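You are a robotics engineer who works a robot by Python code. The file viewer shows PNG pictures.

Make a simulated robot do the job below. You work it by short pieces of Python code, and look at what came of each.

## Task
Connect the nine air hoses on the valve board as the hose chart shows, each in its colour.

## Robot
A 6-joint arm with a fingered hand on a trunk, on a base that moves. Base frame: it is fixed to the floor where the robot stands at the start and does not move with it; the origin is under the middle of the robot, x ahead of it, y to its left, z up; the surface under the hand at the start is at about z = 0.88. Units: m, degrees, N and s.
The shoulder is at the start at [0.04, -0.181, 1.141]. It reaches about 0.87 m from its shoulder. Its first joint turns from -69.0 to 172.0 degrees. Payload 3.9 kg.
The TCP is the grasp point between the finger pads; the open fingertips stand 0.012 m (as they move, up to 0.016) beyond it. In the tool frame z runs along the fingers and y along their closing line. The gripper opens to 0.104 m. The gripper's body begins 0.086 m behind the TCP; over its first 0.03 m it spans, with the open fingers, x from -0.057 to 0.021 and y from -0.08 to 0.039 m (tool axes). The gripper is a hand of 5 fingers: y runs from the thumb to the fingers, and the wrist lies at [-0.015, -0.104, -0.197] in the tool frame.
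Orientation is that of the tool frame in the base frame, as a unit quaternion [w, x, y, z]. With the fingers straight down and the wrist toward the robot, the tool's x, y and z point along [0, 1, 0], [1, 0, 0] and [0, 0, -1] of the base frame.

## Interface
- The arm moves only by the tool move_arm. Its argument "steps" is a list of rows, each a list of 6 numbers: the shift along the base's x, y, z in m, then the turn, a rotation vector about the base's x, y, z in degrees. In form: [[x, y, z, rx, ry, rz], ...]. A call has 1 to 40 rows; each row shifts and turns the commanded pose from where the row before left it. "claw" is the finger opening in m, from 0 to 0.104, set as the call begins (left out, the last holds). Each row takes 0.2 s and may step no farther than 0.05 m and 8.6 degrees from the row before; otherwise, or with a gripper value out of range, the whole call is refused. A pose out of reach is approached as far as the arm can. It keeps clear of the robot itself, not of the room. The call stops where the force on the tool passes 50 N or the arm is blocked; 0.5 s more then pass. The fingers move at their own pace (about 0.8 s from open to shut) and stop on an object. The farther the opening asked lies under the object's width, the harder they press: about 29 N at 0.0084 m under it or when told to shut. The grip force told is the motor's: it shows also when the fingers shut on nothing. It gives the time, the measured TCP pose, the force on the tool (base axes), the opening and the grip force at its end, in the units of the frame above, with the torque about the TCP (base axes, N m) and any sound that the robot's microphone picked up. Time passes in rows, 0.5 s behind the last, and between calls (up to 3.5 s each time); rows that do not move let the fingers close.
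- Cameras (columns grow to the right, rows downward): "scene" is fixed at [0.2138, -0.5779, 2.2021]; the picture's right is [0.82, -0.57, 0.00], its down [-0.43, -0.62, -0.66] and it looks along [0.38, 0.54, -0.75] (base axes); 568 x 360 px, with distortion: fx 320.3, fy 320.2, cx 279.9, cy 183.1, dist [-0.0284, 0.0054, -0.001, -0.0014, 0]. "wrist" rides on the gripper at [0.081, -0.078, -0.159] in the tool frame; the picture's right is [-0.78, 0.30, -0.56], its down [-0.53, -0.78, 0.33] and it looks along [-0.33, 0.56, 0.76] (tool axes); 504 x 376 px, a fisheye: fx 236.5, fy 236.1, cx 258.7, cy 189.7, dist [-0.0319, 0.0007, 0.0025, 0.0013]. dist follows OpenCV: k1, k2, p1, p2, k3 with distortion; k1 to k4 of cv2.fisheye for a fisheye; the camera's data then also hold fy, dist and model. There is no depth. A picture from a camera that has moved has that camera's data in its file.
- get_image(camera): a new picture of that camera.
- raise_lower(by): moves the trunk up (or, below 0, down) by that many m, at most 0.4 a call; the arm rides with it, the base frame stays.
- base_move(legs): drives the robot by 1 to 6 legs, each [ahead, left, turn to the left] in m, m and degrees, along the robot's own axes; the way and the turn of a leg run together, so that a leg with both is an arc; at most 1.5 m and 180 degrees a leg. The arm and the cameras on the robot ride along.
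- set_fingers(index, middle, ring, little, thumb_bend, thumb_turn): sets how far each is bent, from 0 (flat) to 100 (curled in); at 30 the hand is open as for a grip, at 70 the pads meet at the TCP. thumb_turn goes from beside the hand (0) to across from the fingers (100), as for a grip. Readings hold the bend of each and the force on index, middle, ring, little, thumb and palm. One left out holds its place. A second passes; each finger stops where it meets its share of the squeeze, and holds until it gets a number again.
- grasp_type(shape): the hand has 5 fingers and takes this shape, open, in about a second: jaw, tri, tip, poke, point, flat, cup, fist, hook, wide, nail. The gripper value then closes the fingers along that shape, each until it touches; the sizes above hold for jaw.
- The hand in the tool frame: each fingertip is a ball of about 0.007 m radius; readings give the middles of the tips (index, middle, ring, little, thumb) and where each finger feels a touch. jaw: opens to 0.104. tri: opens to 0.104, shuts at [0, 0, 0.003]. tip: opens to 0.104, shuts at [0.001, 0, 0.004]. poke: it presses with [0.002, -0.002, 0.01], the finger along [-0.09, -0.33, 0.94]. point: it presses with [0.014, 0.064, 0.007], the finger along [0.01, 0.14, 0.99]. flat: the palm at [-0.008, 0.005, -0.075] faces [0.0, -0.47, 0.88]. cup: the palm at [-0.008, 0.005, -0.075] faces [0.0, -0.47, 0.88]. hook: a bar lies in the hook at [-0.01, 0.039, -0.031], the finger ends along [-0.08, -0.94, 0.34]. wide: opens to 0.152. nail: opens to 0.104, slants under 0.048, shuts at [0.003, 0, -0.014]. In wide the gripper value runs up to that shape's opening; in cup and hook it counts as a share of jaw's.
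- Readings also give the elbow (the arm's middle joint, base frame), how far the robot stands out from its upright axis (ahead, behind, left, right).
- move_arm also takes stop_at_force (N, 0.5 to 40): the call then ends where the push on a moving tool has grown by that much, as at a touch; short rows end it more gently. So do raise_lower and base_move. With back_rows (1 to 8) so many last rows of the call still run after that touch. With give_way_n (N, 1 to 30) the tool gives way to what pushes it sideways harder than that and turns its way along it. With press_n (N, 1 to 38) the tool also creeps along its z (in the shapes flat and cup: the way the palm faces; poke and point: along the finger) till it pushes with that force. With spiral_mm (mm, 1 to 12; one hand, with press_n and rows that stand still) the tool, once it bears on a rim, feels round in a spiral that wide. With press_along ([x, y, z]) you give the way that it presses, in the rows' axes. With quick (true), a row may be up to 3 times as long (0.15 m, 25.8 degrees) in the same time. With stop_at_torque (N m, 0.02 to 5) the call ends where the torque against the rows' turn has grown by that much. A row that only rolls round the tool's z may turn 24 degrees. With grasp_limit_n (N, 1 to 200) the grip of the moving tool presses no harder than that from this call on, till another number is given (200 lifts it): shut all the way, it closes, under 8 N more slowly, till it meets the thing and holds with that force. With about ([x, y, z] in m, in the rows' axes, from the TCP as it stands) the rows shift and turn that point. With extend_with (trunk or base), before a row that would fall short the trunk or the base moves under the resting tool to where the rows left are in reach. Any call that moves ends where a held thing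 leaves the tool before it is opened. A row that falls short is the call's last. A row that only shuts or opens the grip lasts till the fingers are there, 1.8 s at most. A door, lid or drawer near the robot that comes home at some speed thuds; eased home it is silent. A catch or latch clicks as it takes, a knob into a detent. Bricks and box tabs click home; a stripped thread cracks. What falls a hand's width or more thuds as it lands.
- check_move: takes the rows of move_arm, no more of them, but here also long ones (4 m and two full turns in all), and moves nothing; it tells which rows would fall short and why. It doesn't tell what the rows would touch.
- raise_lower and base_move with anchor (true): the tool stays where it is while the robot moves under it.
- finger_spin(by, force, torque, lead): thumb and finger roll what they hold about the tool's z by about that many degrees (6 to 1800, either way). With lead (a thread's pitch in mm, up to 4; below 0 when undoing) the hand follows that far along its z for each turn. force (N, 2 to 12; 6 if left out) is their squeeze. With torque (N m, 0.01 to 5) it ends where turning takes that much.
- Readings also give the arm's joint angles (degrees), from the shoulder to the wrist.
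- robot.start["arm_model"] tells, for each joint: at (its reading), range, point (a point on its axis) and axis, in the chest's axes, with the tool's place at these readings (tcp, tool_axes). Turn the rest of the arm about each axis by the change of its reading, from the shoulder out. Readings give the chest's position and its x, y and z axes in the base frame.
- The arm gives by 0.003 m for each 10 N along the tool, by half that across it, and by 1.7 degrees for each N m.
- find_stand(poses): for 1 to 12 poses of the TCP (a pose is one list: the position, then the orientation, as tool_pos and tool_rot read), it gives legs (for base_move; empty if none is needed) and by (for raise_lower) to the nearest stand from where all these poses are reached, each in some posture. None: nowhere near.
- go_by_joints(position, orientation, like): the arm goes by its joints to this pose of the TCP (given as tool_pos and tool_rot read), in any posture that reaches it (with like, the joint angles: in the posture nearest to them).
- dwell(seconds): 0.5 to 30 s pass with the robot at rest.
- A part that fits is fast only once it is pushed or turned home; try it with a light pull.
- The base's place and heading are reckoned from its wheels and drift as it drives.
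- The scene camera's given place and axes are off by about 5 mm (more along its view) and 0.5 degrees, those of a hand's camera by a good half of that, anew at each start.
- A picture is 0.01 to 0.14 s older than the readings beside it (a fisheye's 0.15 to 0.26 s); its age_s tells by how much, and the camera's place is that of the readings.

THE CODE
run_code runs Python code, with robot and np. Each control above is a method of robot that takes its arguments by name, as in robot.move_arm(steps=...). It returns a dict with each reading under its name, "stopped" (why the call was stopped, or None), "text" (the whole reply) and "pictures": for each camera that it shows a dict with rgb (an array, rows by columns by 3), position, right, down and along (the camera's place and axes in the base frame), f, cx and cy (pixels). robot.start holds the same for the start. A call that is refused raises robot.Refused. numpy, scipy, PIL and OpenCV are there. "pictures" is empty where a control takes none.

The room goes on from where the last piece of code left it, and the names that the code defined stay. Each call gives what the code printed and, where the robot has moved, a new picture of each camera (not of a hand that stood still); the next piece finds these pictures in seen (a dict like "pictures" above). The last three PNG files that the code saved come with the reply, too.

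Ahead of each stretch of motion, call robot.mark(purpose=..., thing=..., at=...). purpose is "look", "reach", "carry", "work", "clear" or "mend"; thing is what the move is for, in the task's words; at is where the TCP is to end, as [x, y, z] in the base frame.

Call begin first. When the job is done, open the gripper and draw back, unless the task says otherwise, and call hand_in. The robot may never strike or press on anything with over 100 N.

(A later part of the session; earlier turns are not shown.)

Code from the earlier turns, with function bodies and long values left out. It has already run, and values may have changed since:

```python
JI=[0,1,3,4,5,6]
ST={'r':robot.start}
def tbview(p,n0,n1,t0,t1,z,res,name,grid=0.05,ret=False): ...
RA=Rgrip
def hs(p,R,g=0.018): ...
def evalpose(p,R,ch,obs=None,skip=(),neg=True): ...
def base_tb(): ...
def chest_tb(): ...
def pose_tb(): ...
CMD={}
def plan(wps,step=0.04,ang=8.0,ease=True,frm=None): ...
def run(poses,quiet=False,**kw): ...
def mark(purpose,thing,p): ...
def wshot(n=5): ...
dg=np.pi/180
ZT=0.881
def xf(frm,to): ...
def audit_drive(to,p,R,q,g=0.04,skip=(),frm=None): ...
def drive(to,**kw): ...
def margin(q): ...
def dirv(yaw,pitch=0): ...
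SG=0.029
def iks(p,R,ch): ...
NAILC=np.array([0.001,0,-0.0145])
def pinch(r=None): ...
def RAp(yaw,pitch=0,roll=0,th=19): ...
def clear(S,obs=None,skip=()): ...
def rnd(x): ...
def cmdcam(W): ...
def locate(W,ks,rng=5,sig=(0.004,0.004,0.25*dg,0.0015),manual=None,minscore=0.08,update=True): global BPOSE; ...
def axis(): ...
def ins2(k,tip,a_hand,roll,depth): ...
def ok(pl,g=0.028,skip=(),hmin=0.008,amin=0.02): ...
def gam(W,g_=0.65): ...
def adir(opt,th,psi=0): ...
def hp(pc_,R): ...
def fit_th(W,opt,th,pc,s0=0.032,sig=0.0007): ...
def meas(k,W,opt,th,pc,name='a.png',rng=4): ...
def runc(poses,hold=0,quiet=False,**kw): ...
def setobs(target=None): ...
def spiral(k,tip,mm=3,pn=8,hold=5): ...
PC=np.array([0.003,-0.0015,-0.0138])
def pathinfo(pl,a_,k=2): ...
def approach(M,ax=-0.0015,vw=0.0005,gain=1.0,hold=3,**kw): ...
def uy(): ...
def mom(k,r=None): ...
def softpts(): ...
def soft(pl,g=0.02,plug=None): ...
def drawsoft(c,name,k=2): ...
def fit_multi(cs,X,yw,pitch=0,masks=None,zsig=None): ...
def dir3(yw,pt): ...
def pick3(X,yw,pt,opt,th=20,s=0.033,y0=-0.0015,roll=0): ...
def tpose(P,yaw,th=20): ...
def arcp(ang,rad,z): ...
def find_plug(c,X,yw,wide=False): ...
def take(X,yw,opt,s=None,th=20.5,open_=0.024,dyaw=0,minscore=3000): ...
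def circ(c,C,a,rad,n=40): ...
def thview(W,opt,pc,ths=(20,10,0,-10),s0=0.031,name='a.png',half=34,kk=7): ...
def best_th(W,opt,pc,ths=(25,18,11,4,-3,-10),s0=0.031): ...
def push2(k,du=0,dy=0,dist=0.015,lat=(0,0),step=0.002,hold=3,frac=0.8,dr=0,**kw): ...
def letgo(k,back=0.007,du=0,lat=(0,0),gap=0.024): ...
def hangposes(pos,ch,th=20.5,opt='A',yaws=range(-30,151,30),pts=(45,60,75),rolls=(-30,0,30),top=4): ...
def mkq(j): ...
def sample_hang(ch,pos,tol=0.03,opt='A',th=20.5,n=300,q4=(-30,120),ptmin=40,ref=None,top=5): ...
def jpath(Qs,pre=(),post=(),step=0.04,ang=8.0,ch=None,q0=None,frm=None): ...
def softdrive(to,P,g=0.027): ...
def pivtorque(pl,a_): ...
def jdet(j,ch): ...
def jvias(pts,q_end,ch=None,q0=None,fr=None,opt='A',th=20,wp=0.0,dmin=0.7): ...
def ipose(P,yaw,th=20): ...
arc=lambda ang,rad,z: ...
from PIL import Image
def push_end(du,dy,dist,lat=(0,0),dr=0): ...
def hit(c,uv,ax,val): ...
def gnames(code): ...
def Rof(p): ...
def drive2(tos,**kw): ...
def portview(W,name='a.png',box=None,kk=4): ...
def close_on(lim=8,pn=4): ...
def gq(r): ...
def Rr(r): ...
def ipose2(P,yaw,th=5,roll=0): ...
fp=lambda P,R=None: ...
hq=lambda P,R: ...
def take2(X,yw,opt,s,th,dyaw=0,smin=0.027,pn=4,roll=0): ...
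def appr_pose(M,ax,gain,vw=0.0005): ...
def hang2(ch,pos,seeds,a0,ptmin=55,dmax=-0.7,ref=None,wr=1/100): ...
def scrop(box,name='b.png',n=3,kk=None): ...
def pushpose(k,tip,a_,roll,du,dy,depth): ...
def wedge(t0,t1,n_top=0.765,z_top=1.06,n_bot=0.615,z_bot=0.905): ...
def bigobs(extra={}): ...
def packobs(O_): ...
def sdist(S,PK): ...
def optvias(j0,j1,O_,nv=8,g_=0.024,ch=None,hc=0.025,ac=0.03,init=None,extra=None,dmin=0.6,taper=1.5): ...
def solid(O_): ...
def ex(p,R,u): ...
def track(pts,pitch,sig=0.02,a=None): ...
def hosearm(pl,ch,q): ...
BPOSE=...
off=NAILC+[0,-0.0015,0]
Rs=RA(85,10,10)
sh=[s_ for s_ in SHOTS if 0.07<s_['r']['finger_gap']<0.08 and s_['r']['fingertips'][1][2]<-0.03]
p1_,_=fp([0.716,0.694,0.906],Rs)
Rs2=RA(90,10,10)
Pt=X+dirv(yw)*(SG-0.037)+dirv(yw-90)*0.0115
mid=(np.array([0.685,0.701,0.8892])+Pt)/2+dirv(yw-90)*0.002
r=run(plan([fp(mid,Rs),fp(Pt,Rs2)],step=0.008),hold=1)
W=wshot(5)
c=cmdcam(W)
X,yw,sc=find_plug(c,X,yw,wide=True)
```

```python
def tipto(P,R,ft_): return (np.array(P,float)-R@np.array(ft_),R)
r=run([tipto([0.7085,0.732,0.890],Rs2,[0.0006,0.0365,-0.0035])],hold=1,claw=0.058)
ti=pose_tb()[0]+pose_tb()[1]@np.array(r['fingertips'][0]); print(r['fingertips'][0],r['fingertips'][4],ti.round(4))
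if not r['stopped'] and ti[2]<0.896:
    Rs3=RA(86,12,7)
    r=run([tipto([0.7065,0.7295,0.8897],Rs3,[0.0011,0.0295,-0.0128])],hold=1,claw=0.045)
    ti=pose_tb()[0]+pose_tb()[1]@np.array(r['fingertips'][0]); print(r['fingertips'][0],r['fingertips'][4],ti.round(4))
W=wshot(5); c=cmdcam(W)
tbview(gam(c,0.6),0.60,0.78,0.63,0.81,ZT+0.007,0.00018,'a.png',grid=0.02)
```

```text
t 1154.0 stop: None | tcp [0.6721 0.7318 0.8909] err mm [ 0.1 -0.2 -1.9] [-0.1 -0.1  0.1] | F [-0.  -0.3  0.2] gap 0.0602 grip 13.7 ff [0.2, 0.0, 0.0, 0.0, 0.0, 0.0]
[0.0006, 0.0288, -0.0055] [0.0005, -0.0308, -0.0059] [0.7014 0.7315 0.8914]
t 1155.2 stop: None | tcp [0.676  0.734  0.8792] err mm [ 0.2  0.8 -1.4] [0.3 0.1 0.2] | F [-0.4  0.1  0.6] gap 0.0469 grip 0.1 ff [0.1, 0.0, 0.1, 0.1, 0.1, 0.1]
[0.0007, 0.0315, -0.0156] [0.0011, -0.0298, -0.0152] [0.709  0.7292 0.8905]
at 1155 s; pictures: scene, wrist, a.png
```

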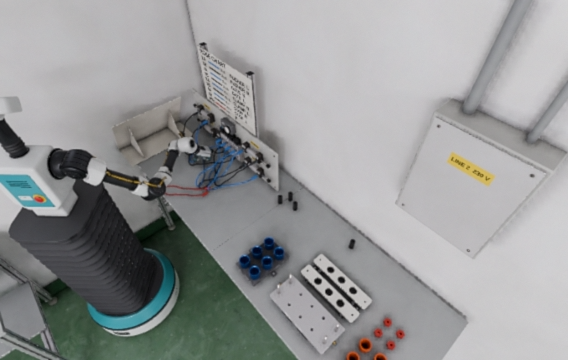

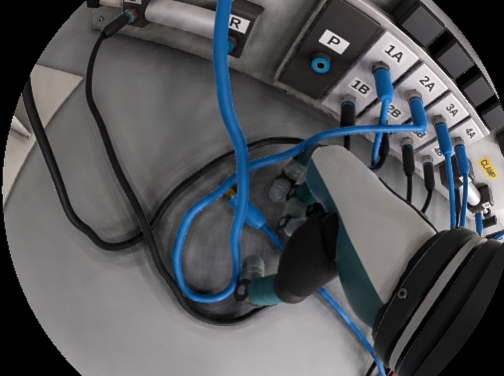

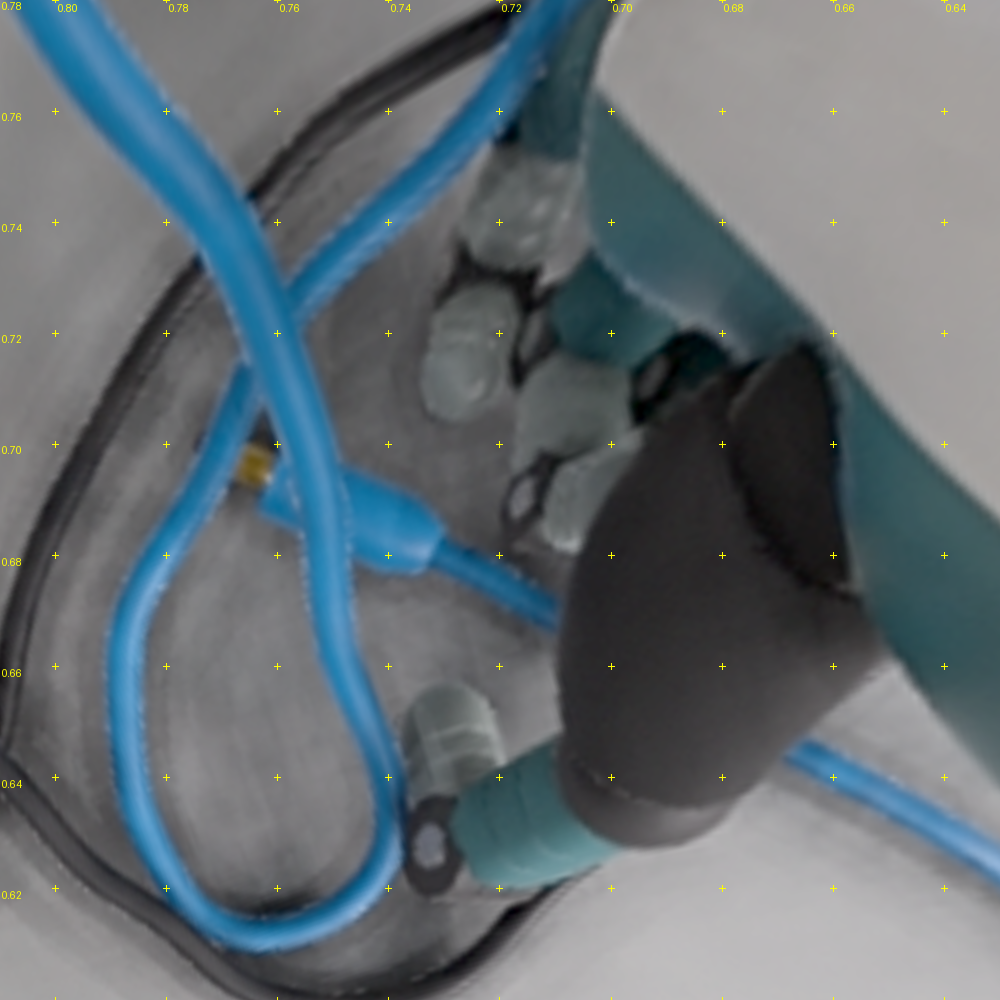

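```python
X=np.array([0.687,0.747,ZT+0.007]); yw=69
R=RA(71,22,0); Pf=X+dirv(yw)*(SG-0.0345)
Rm_=RA(78,17,3)
pl=plan([(np.array([0.682,0.736,0.8925])-Rm_@off,Rm_),(Pf+[0,0,0.003]-R@off,R)],step=0.008,ang=4.5)
if ok(pl,0.024,skip=('table',),hmin=0.003):
    r=run(pl,hold=2,claw=0.026)
    W=wshot(5); c=cmdcam(W); X2,yw2,sc=find_plug(c,X,yw)
    Pn=CMD['p']+CMD['R']@off; print('s %.4f lat %.4f'%(SG-(Pn-X2)@dirv(yw2),(Pn-X2)@dirv(yw2+90)),Pn.round(4))
    tbview(gam(c,0.6),0.60,0.78,0.65,0.83,ZT+0.007,0.00018,'a.png',grid=0.02)
```

```text
rows 6 ikerr 0.000 jump 4 margin (40, 5, [10, 32, 80, 4, -59, 78]) arm (0.117, 'hose 2A', 6, 0) hand (0.016, 'hose 1B', 2, 3) end [10, 32, 80, 4, -59, 78]
t 1156.9 stop: stopped in row 6: the held thing left the tool; the commanded pose is now the measured one | tcp [0.6861 0.7426 0.8782] err mm [-1.8 -3.   1. ] [-1.7  1.8  3. ] | F [-2.  -0.4  0.4] gap 0.0331 grip 0.0 ff [0.0, 0.0, 0.0, 0.0, 0.1, 0.0]
plug [0.6911 0.7471 0.888 ] yaw 64.2 score 4060
s 0.0394 lat 0.0030 [0.6839 0.7391 0.8922]
at 1158 s; pictures: scene, wrist, a.png
```

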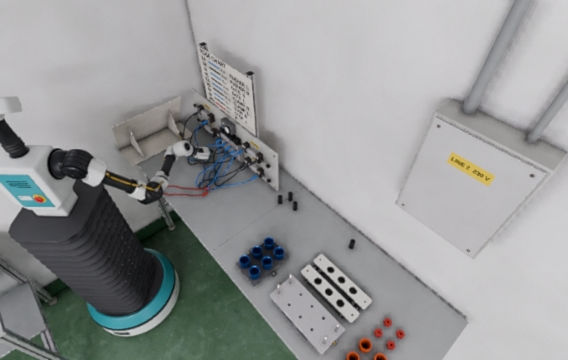

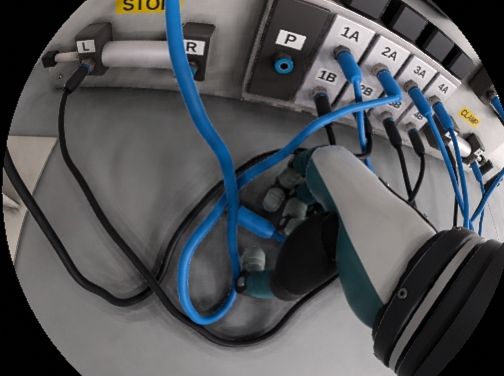

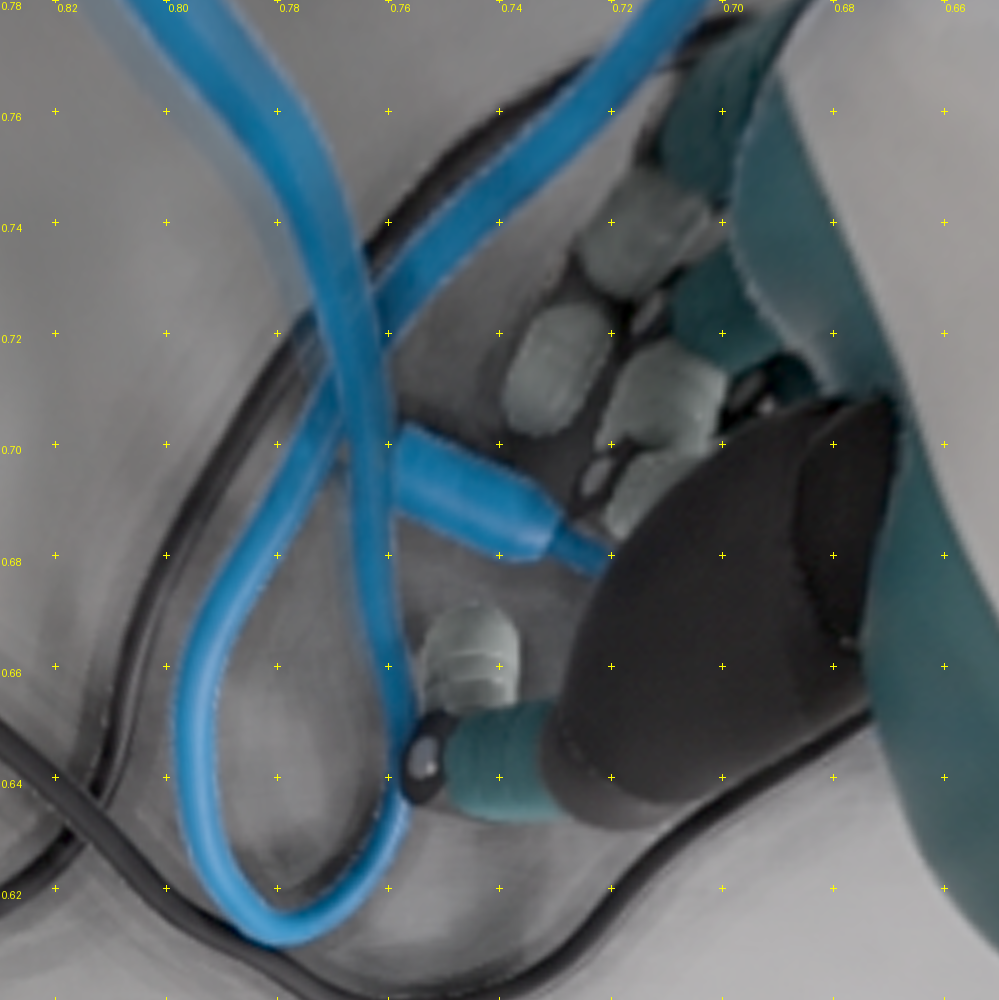

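```python
X,yw=X2,yw2
R=RA(67,22,0); Pf=X+dirv(yw)*(SG-0.034)
r=run(plan([(Pf+[0,0,0.003]-R@off,R)],step=0.005,ang=4.5,ease=False),hold=2,claw=0.024)
W=wshot(5); c=cmdcam(W); X2,yw2,sc=find_plug(c,X,yw)
Pn=CMD['p']+CMD['R']@off; print('s %.4f lat %.4f'%(SG-(Pn-X2)@dirv(yw2),(Pn-X2)@dirv(yw2+90)),Pn.round(4))
tbview(gam(c,0.6),0.60,0.78,0.65,0.83,ZT+0.007,0.00018,'a.png',grid=0.02)
```

```text
t 1158.5 stop: None | tcp [0.6926 0.7471 0.8767] err mm [ 0.5  0.9 -0.5] [-0.4  0.2  0.2] | F [-2.   1.9 -0.5] gap 0.0232 grip 0.0 ff [0.0, 0.1, 0.1, 0.0, 0.0, 0.0]
    {'mean force': [-1.91, 0.59, -0.21]}
plug [0.6909 0.747  0.888 ] yaw 64.5 score 5430
s 0.0334 lat -0.0001 [0.6891 0.7429 0.8909]
at 1159 s; pictures: scene, wrist, a.png
```

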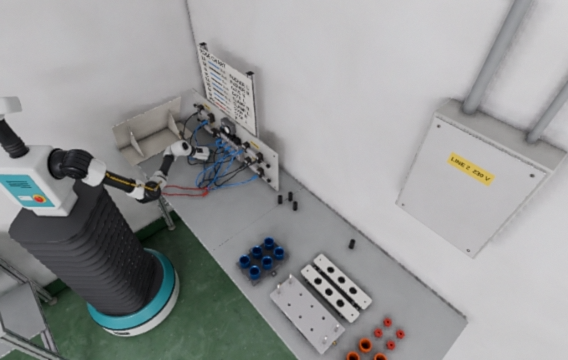

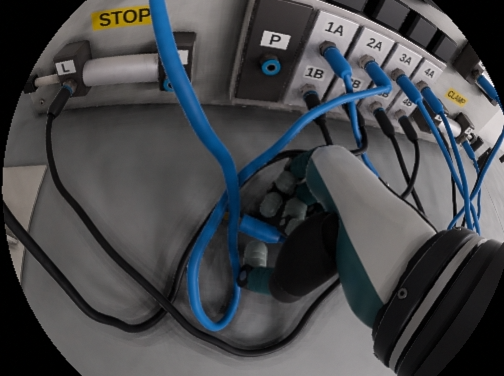

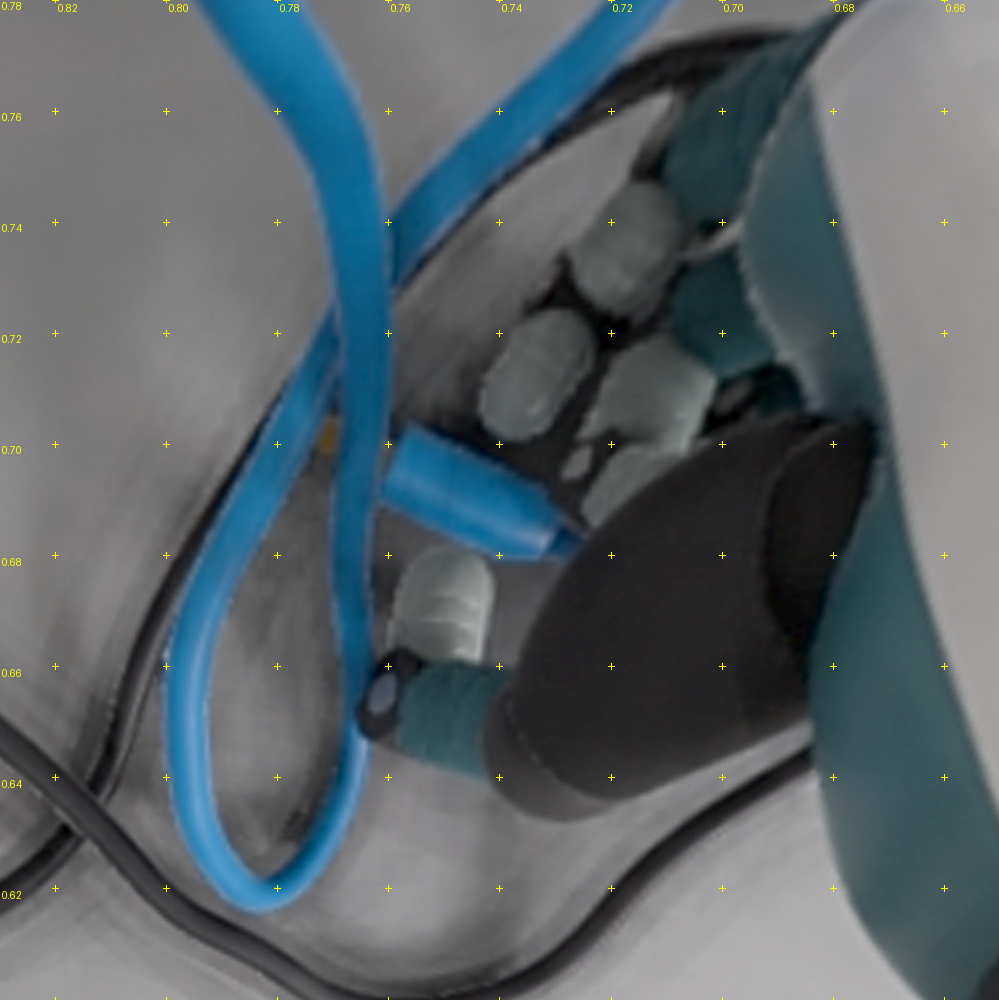

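```python
r=close_on(pn=5)
if r: print(gq(r))
ch=chest_tb(); Rc=CMD['R']
pre=[(CMD['p']+[-0.005,-0.008,0.010],Rc),(CMD['p']+[-0.028,-0.036,0.026],Rc)]
for P,y_,ro in (([0.652,0.70,0.975],45,10),([0.655,0.70,0.975],40,18),([0.66,0.70,0.975],45,5)):
    w=hp(P,RAp(y_,0,ro,22)); print(P,[(q[JI].round(0).tolist(),round(margin(q))) for q in iks(*w,ch) if q[5]<0])
to=(0.018,0.752,49); ch2=xf(base_tb(),np.array(to,float))(*ch)
a_=adir('A',17,-8); tip=NAILC+a_*0.032
for w in (hp([0.735,0.79,0.962],RAp(12,0,40,20)),ins2('STOP R',tip,a_,50,-0.025),ins2('STOP R',tip,a_,50,0.02)):
    e=evalpose(*w,ch2); print(e[0][JI].round(0),round(e[1]),rnd(e[3]))
```

```text
t 1160.3 stop: None | tcp [0.693  0.7467 0.8729] err mm None None | F [-1.2  0.5  6.6] gap 0.0244 grip 0.1 ff [1.5, 0.0, 0.0, 0.0, 3.4, 0.0]
    {'mean force': [-0.81, -0.15, 4.64], 'touch': [[-0.0027, 0.0153, -0.0079], None, None, None, [-0.0024, -0.022, -0.007]]}
pinch z 0.8867
t 1162.1 stop: None | tcp [0.6929 0.7464 0.8722] err mm [-0.1 -0.3 -0.7] [0. 0. 0.] | F [-1.3 -0.5  4.1] gap 0.0081 grip 8.0 ff [10.6, 0.0, 0.1, 0.1, 11.1, 0.0]
    {'mean force': [-1.11, 0.07, 4.3], 'touch': [[0.0018, 0.0067, -0.0132], None, None, None, [0.0025, -0.0086, -0.0144]]}
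1162.1 gap 8.1 F 10.6 | tipz -13.9 -16.1 touchz -13.2 -14.4 dy 15.3 tips dy 23.0
[0.652, 0.7, 0.975] [([6.0, 43.0, 100.0, 14.0, -89.0, 107.0], 26)]
[0.655, 0.7, 0.975] [([7.0, 46.0, 99.0, 23.0, -90.0, 113.0], 25)]
[0.66, 0.7, 0.975] [([8.0, 40.0, 98.0, 5.0, -89.0, 103.0], 26)]
[ 20.  40.  85.  31. -92. 135.] 23 (0.087, 'reg', 6)
[ 26.  37.  75.  38. -89. 147.] 25 (0.06, 'fit AIR', 6)
[ 39.  34.  56.  34. -85. 137.] 30 (0.027, 'reg', 6)
at 1162 s; pictures: scene, wrist
```

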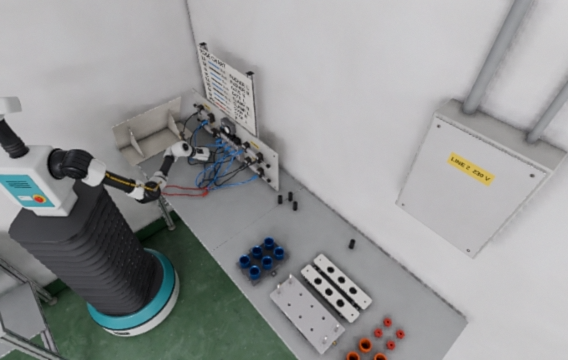

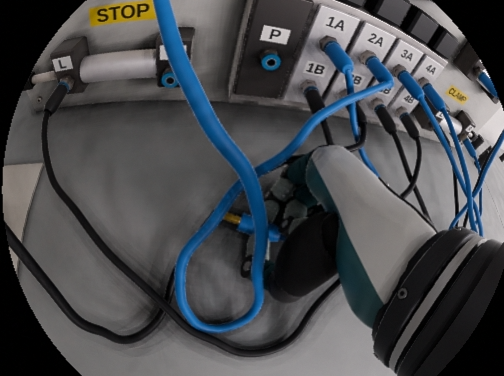

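```python
pre=[(CMD['p']+[-0.004,-0.008,0.008],Rc),(CMD['p']+[-0.028,-0.052,0.022],Rc)]
mark('carry','blue hose to STOP R',ins2('STOP R',tip,a_,50,-0.012)[0])
r=run(plan(pre,step=0.012,ease=False),hold=1); print(gq(r))
W=wshot(3); c=cmdcam(W)
tbview(gam(c,0.6),0.58,0.80,0.63,0.85,ZT+0.028,0.00022,'a.png',grid=0.02)
```

```text
t 1163.9 stop: None | tcp [0.6643 0.694  0.8934] err mm [-0.6 -0.4 -0.8] [ 0.1 -0.1 -0. ] | F [-0.9  2.5 -0.6] gap 0.0057 grip 8.3 ff [9.3, 0.0, 0.1, 0.0, 9.2, 0.0]
    {'touch': [[0.0033, 0.0054, -0.0133], None, None, None, [0.0035, -0.0079, -0.0155]]}
1163.9 gap 5.7 F 9.3 | tipz -13.2 -15.4 touchz -13.3 -15.5 dy 13.3 tips dy 21.6
at 1164 s; pictures: scene, wrist, a.png
```

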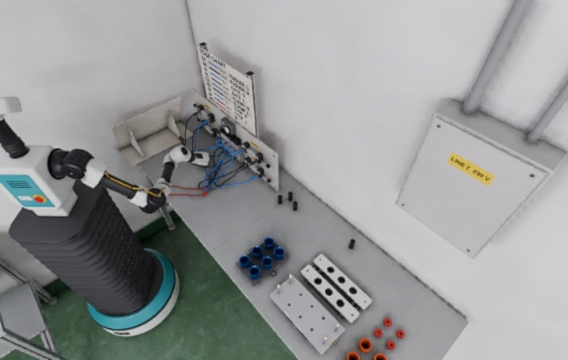

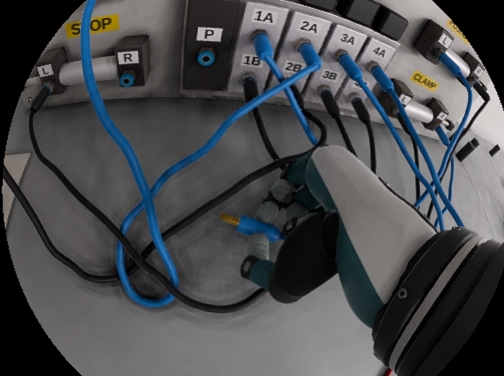

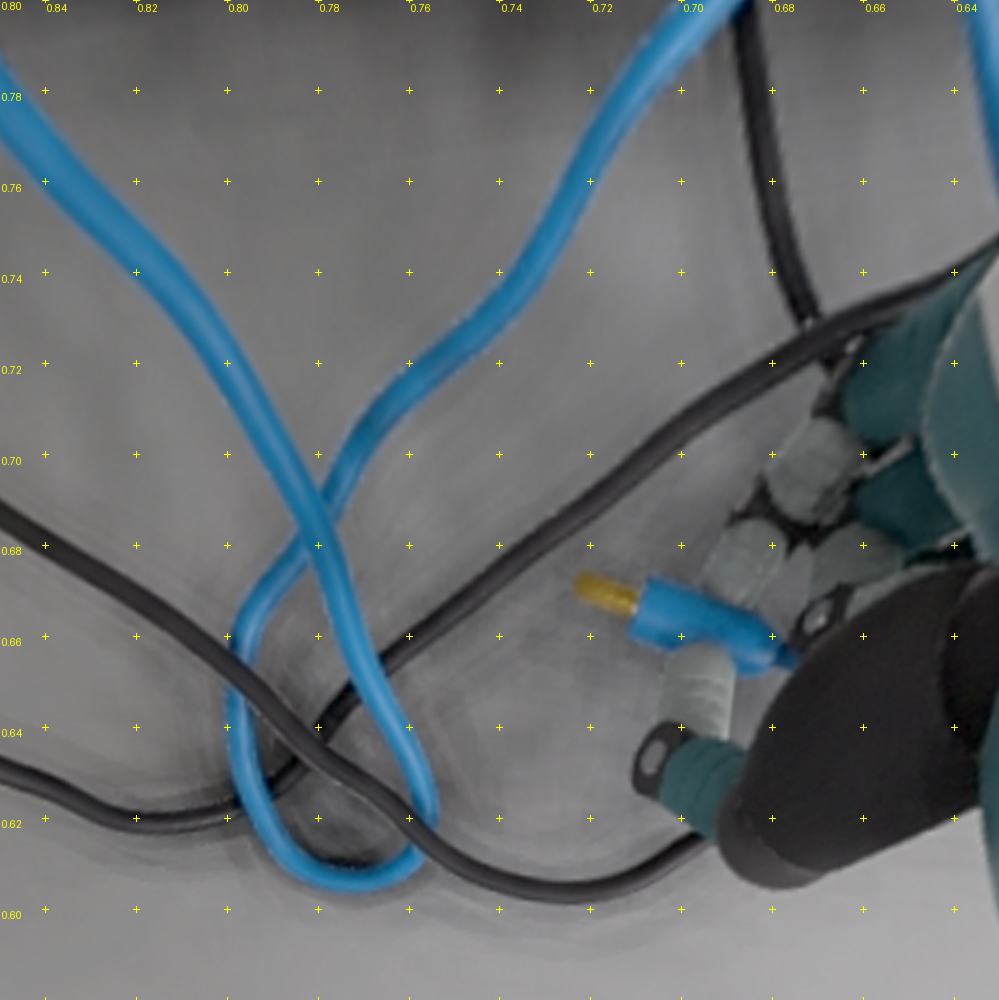

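```python
w=hp([0.655,0.70,0.977],RAp(42,0,14,22))
pl=plan([(CMD['p']+[-0.004,-0.002,0.035],RA(58,22,4)),w],step=0.022,ang=6)
if ok(pl,0.008,skip=('table',)):
    audit_drive(to,*w,ST['qend'],g=0.008)
    r=run(pl,claw=0,grasp_limit_n=15); print(gq(r))
    if not r['stopped']:
        r=drive(to); print(gq(r))
        W=wshot(5); c=locate(W,['STOP R','P','AIR'],rng=10,sig=(0.008,0.008,0.4*dg,0.0015)); setobs('STOP R')
        th=best_th(W,'A',pinch(),ths=(24,18,12,6,0),s0=0.032)
        portview(W,'a.png',box=(20,0,400,330)); print((CMD['p']+CMD['R']@PC).round(3))
```

```text
rows 6 ikerr 0.000 jump 7 margin (24, 5, [7, 45, 99, 18, -91, 110]) arm (0.172, 'hose 2A', 6, 0) hand (0.036, 'hose 2B', 2, 0) end [7, 45, 99, 18, -91, 110]
drive [ 0.071 -0.012  0.1  ] arm (0.14275275078432942, 'fit AIR', 6, np.float64(1.0)) hand (-0.002076687589294633, 'hose 1A', 2, np.float64(1.0)) max n 0.018
t 1165.5 stop: None | tcp [0.6543 0.7029 0.9635] err mm [-1.2 -0.1  0.4] [ 0.2  0.2 -0.1] | F [-0.6 -0.4 -1.6] gap 0.0049 grip 6.9 ff [9.4, 0.1, 0.0, 0.1, 9.1, 0.0]
    {'touch': [[0.004, 0.0055, -0.0125], None, None, None, [0.0009, -0.0078, -0.0142]]}
1165.5 gap 4.9 F 9.4 | tipz -12.1 -15.2 touchz -12.5 -14.2 dy 13.3 tips dy 22.4
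t 1167.3 stop: None | tcp [0.7097 0.7473 0.9624] err mm None None | F [ 0.3 -0.6  0.7] gap 0.005 grip 7.0 ff [9.1, 0.0, 0.1, 0.0, 9.2, 0.1]
    {'touch': [[0.0042, 0.0054, -0.0134], None, None, None, [0.0022, -0.008, -0.0146]]}
base [1.820e-02 7.583e-01 4.900e+01]
1167.3 gap 5.0 F 9.1 | tipz -12.1 -15.2 touchz -13.4 -14.6 dy 13.4 tips dy 22.4
board [ 0.8009  0.6548  1.5255 -0.0027] shift mm [ 0.9 -0.8  0.7] res px {'STOP R': 0.2, 'P': 0.1}
  th 24 psi -5.2 off [ 0.3 -0.8] s 32.1 score 6432 tip [32.2 -5.  -0.7]
  th 18 psi -5.4 off [ 0.6 -1.5] s 32.0 score 6569 tip [33.1 -5.8 -3.6]
  th 12 psi -8.7 off [ 0.6 -1.3] s 32.4 score 6626 tip [34.2 -7.4 -6.8]
  th 6 psi -11.5 off [ 0.5 -1.2] s 32.8 score 6750 tip [ 34.9  -9.  -10.1]
  th 0 psi -14.7 off [ 0.4 -1. ] s 33.3 score 6691 tip [ 35.2 -10.7 -13.6]
theta 9.4
(20, 0, 400, 330) 2
[0.709 0.744 0.976]
at 1169 s; pictures: scene, wrist, a.png
```

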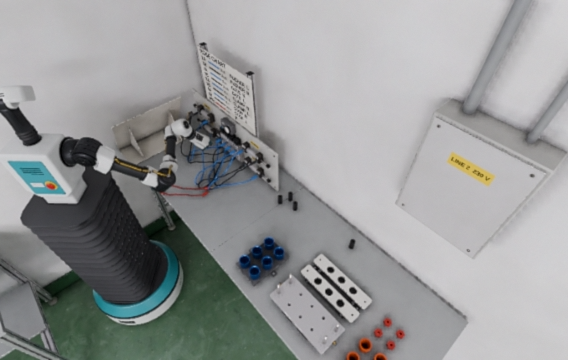

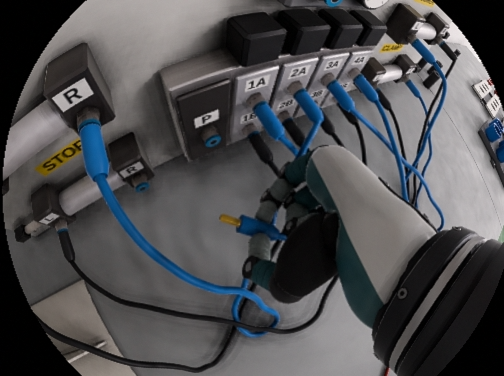

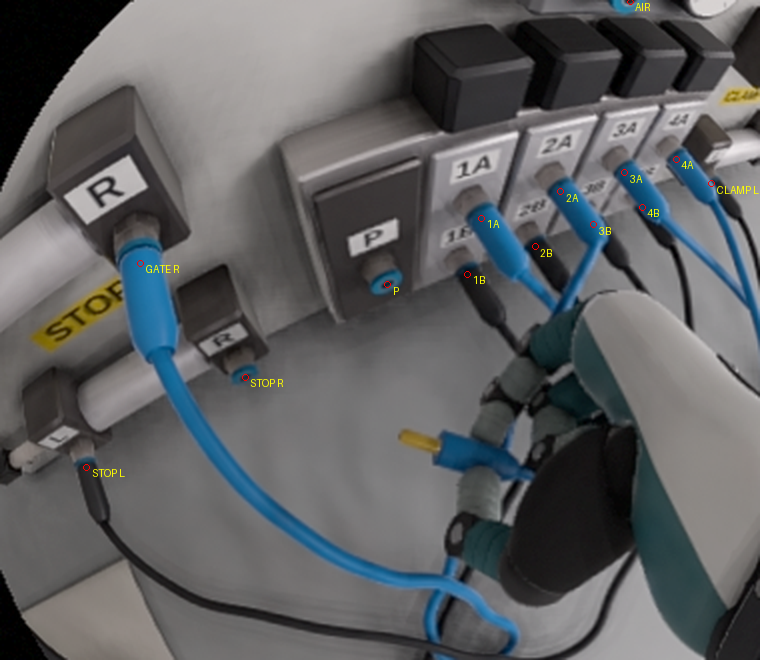

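```python
BPOSE[3]=-0.001
tip,a_=fit_th(W,'A',11,pinch(),0.032); a_h=adir('A',14.5,-8)
for roll in (46,49,52,55):
    print(roll,[rnd(clear(hs(*x,0.008),skip=('hose GATE R',))) for x in (ins2('STOP R',tip,a_h,roll,-0.012),ins2('STOP R',tip,a_h,roll,0.010),pushpose('STOP R',tip,a_h,roll,7,10,0.019))])
pe=ins2('STOP R',tip,a_h,51,-0.014)
mid=hp([0.728,0.785,0.965],RAp(16,0,38,17))
pl=jpath([mid,pe],step=0.018,ang=6); g_=ok(pl,0.008,skip=('hose GATE R','hose 1A'),hmin=0.005,amin=0.015); pathinfo(pl,a_,2)
if g_:
    r=run(pl,hold=1); print(gq(r))
    W=wshot(5); c=locate(W,['STOP R','P'],rng=5,sig=(0.003,0.003,0.2*dg,0.001)); setobs('STOP R')
    th=best_th(W,'A',pinch(),ths=(24,18,12,6,0),s0=0.032); M=meas('STOP R',W,'A',th+2,pinch())
    for gn in (0,0.5,1): pa=appr_pose(M,-0.001,gn); print(gn,rnd(clear(hs(pa[0]+axis()*0.011,pa[1],0.008),skip=('hose GATE R',))))
```

```text
th 11 psi -9.6 off [ 0.6 -1.1] s 32.4 score 6628 tip [34.3 -7.8 -7.3]
46 [(0.021, 'plug GATE R', 7), (0.01, 'plug GATE R', 18), (0.004, 'plug GATE R', 18)]
49 [(0.024, 'plug GATE R', 7), (0.012, 'board', 20), (0.008, 'plug GATE R', 18)]
52 [(0.016, 'sol', 20), (0.011, 'board', 20), (0.011, 'sol', 20)]
55 [(0.009, 'sol', 20), (0.006, 'sol', 20), (0.005, 'sol', 20)]
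rows 11 ikerr 0.000 jump 3 margin (19, 5, [21, 41, 86, 32, -96, 128]) arm (0.045, 'fit AIR', 6, 10) hand (0.019, 'sol', 20, 10) end [30, 36, 70, 40, -89, 142]
[0.711 0.748 0.976] yaw 46 pitch 13 | [0.717 0.761 0.974] yaw 36 pitch 13 | [0.724 0.776 0.969] yaw 26 pitch 12 | [0.731 0.792 0.961] yaw 16 pitch 9 | [0.742 0.81  0.948] yaw 6 pitch 6 | [0.75  0.823 0.935] yaw -0 pitch 3 | [0.75  0.823 0.935] yaw -0 pitch 3 | 
t 1175.8 stop: None | tcp [0.7499 0.8334 0.9243] err mm [-0.6  0.4 -1.3] [-0.6  0.1  0.3] | F [ 0.7 -0.4  0.5] gap 0.005 grip 6.8 ff [9.3, 0.0, 0.0, 0.0, 9.5, 0.0]
    {'touch': [[0.0032, 0.0049, -0.013], None, None, None, [0.0027, -0.008, -0.0137]]}
1175.8 gap 5.0 F 9.3 | tipz -12.1 -15.2 touchz -13.0 -13.7 dy 12.9 tips dy 22.4
board [ 0.8012  0.6548  1.5788 -0.0022] shift mm [ 0.3  0.  -1.2] res px {'STOP R': 0.2, 'P': 0.1}
  th 24 psi -6.9 off [ 0.6 -0.6] s 32.4 score 6501 tip [32.  -6.   0.3]
  th 18 psi -10.1 off [ 0.6 -0.5] s 32.9 score 6828 tip [33.4 -7.8 -2.8]
  th 12 psi -12.5 off [ 0.6 -0.5] s 32.7 score 7037 tip [33.9 -9.1 -6.2]
  th 6 psi -14.4 off [ 0.2 -0.7] s 32.8 score 7139 tip [ 34.4 -10.4  -9.8]
  th 0 psi -16.6 off [ 0.1 -0.7] s 33.7 score 6814 tip [ 35.1 -11.9 -13.2]
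theta 8.1
  th 10.071681826653425 psi -13.2 off [ 0.4 -0.6] s 32.8 score 7121 tip [34.2 -9.6 -7.4]
  collar 0.30 shift [-0.  -0.1 -0.1] | tip-mouth ax -14.1 lat 2.3 view -1.3 l [-0.02  0.87  0.49] v [-0.01  0.49 -0.87] plug dir [0.993 0.022 0.117]
0 (0.011, 'board', 20)
0.5 (0.002, 'board', 20)
1 (-0.007, 'board', 20)
at 1178 s; pictures: scene, wrist, a.png
```

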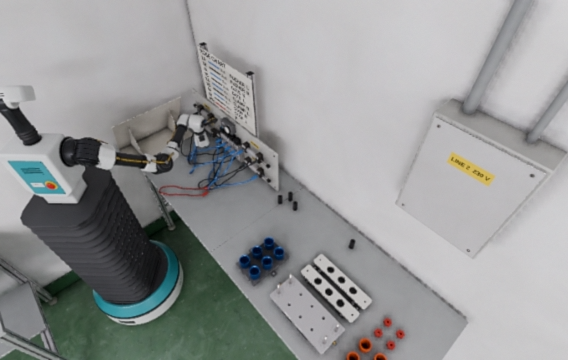

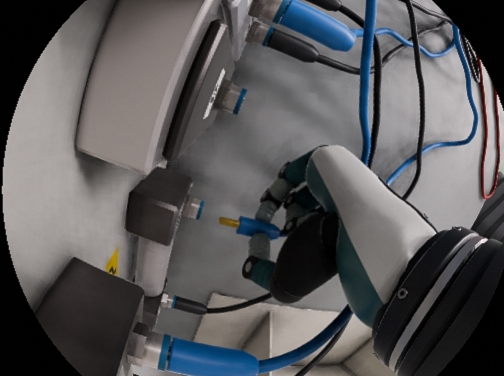

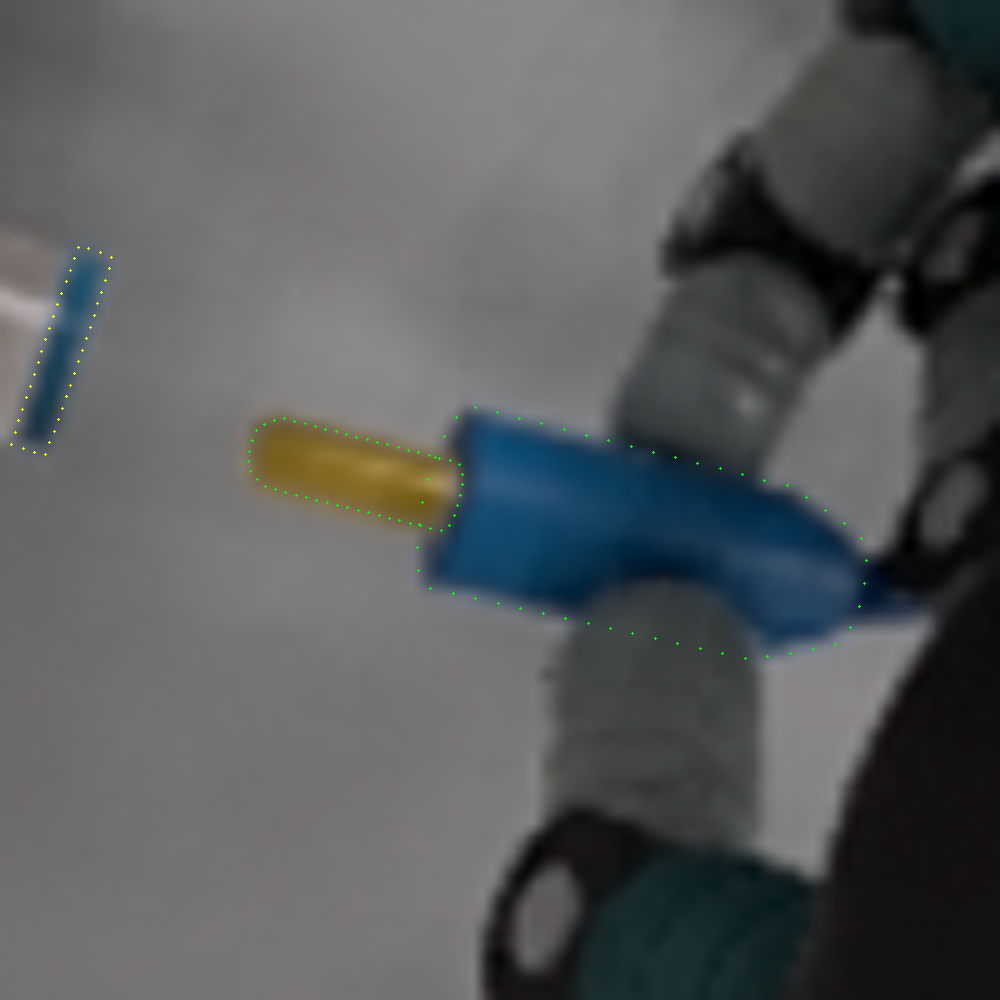

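```python
pa=appr_pose(M,-0.001,0.35); mark('work','blue hose into STOP R',pa[0]+axis()*0.016)
r=approach(M,ax=-0.001,gain=0.35,hold=1,grasp_limit_n=24,claw=0); print(gq(r))
W=wshot(3); M=meas('STOP R',W,'A',9.5,pinch(),rng=3,name='b.png')
if not r['stopped'] and abs(M['e']@M['l'])<0.0018 and abs(M['e']@M['v'])<0.003:
    r=spiral('STOP R',M['tip'],mm=3); print(gq(r)); mom('STOP R')
    W=wshot(3)
    Image.fromarray(np.clip(gam(W,0.7)['rgb'],0,255).astype(np.uint8)).crop((190,170,300,280)).resize((990,990),Image.LANCZOS).save('a.png')
    for du,dy in ((7,4),(7,8),(4,10),(8,12)):
        H=hs(*push_end(du,dy,0.010),0.008); print(du,dy,rnd(clear(H[[20]])),rnd(clear(H[:20],skip=('hose GATE R',))))
```

```text
t 1179.3 stop: None | tcp [0.761  0.8309 0.9241] err mm [-1.9 -1.4  0.2] [0.1 0.  0.2] | F [-0.7  0.7 -0.9] gap 0.0049 grip 10.5 ff [11.8, 0.1, 0.0, 0.1, 12.1, 0.0]
    {'touch': [[0.0028, 0.0057, -0.013], None, None, None, [0.0022, -0.0085, -0.0144]]}
1179.3 gap 4.9 F 11.8 | tipz -12.8 -15.2 touchz -13.0 -14.4 dy 14.2 tips dy 23.0
  th 9.5 psi -13.7 off [ 0.7 -0.6] s 32.8 score 6631 tip [33.7 -9.7 -7.8]
  collar 0.14 shift [-0.7  0.7  0.5] | tip-mouth ax -1.5 lat -1.1 view -0.0 l [-0.02  0.86  0.51] v [-0.01  0.51 -0.86] plug dir [0.996 0.024 0.089]
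t 1202.1 stop: None | tcp [0.7791 0.8292 0.9224] err mm [16.8 -2.6 -1.5] [-0.2 -0.6 -0.6] | F [-1.7 -0.2  0. ] gap 0.0038 grip 14.8 ff [22.7, 0.1, 0.1, 0.0, 22.4, 0.0]
    {'mean force': [-4.86, -0.74, -1.16], 'touch': [[0.0025, 0.0054, -0.0126], None, None, None, [0.002, -0.008, -0.012]], 'the tool went since the first touch': [0.002, -0.0021, -0.0015]}
depth [-2.1 -0.3 -0.1] -> [14.3 -3.7 -1.2] [0.0033, 0.0093, -0.0128] [0.0003, -0.013, -0.0157]
1202.1 gap 3.8 F 22.7 | tipz -12.8 -15.7 touchz -12.6 -12.0 dy 13.4 tips dy 22.3
  M u 0.005 y 0.010 | F ax -4.9 u 0.7 y 1.0 idx [0.0033, 0.0093, -0.0128] thb [0.0003, -0.013, -0.0157]
7 4 (-0.004, 'board', 0) (0.008, 'cap STOP R', 5)
7 8 (0.007, 'sol', 0) (0.009, 'cap STOP R', 5)
4 10 (0.01, 'sol', 0) (0.011, 'cap STOP R', 5)
8 12 (0.008, 'sol', 0) (0.009, 'cap STOP R', 5)
at 1203 s; pictures: scene, wrist, b.png, a.png
```

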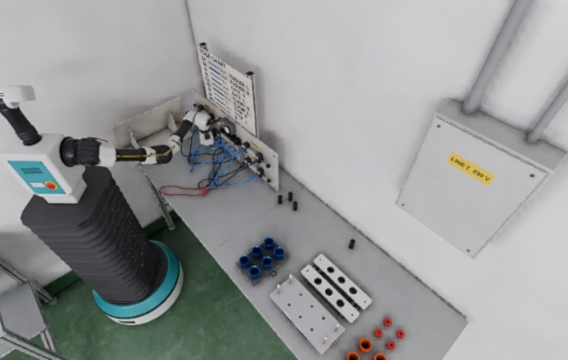

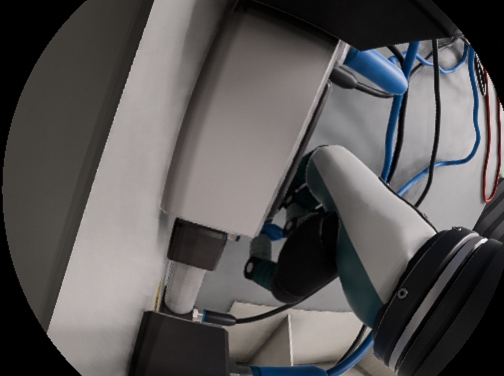

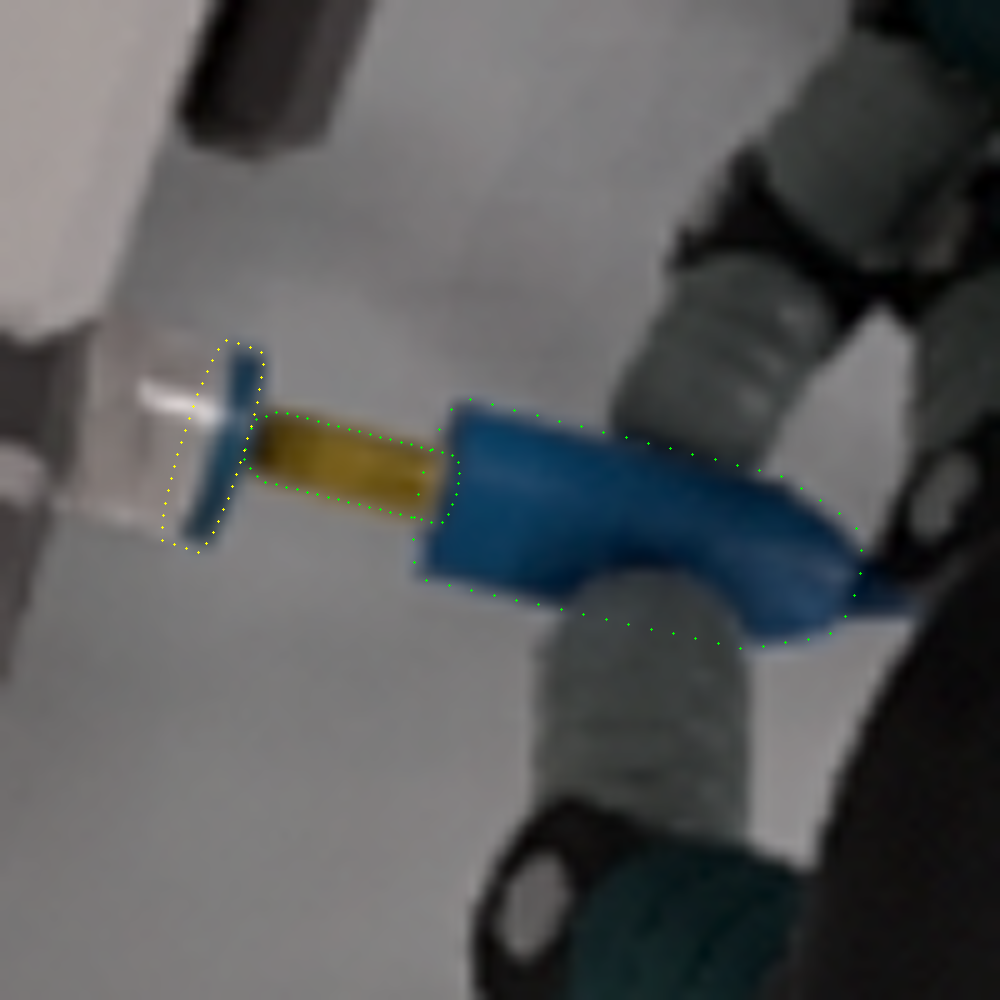

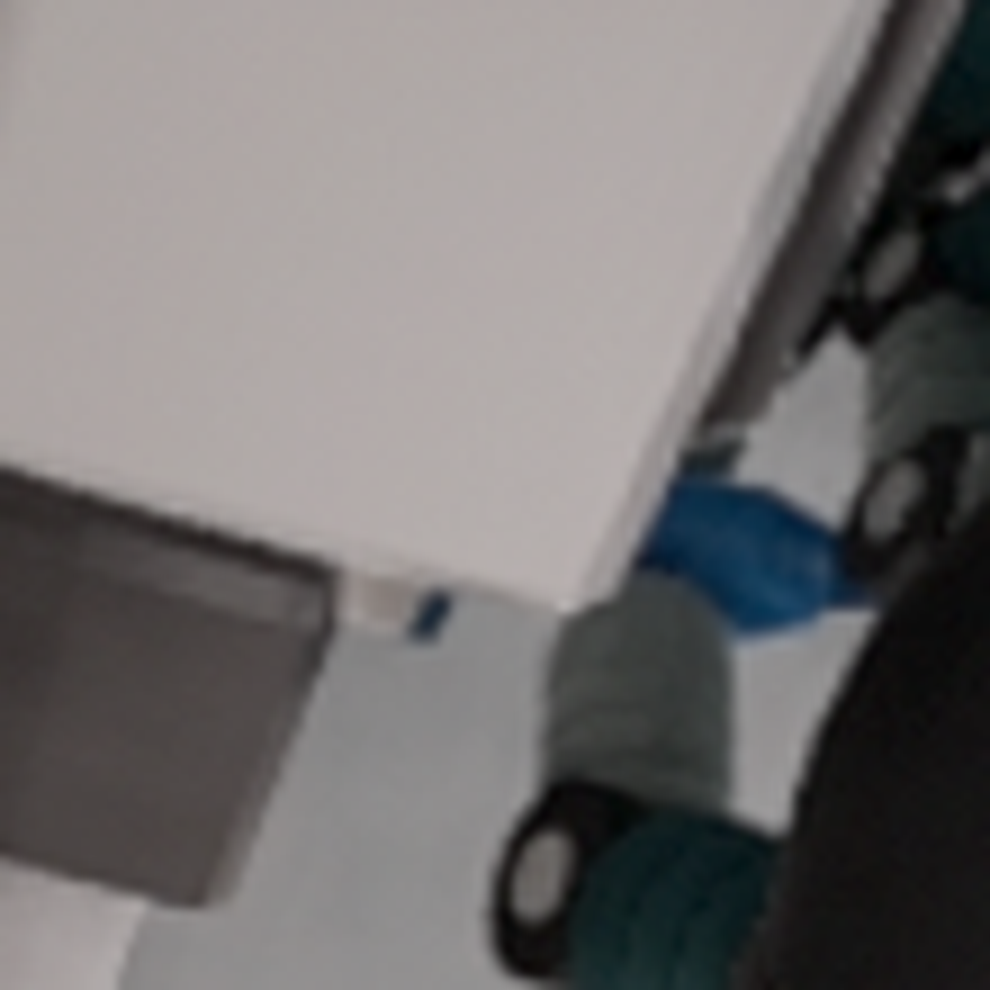

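```python
mark('mend','blue hose into STOP R',CMD['p']-axis()*0.009)
r=runc(plan([(CMD['p']-axis()*0.009,CMD['R'])],step=0.003,ease=False),hold=2); print(gq(r)); mom('STOP R')
W=wshot(4)
Image.fromarray(np.clip(gam(W,0.7)['rgb'],0,255).astype(np.uint8)).crop((190,170,300,280)).resize((990,990),Image.LANCZOS).save('a.png')
```

```text
t 1205.0 stop: None | tcp [0.7711 0.8294 0.9214] err mm [ 1.   0.4 -1. ] [0. 0. 0.] | F [-0.3  0.6 -0.5] gap 0.0043 grip 10.1 ff [13.2, 0.0, 0.0, 0.0, 12.8, 0.0]
    {'mean force': [-0.14, -0.22, -0.44], 'touch': [[0.0032, 0.0059, -0.0126], None, None, None, [0.0008, -0.0087, -0.014]]}
1205.0 gap 4.3 F 13.2 | tipz -11.5 -15.0 touchz -12.6 -14.0 dy 14.6 tips dy 22.1
  M u 0.034 y 0.046 | F ax -0.2 u 0.1 y 0.4 idx [0.0027, 0.0093, -0.0115] thb [0.001, -0.0128, -0.015]
at 1207 s; pictures: scene, wrist, a.png
```

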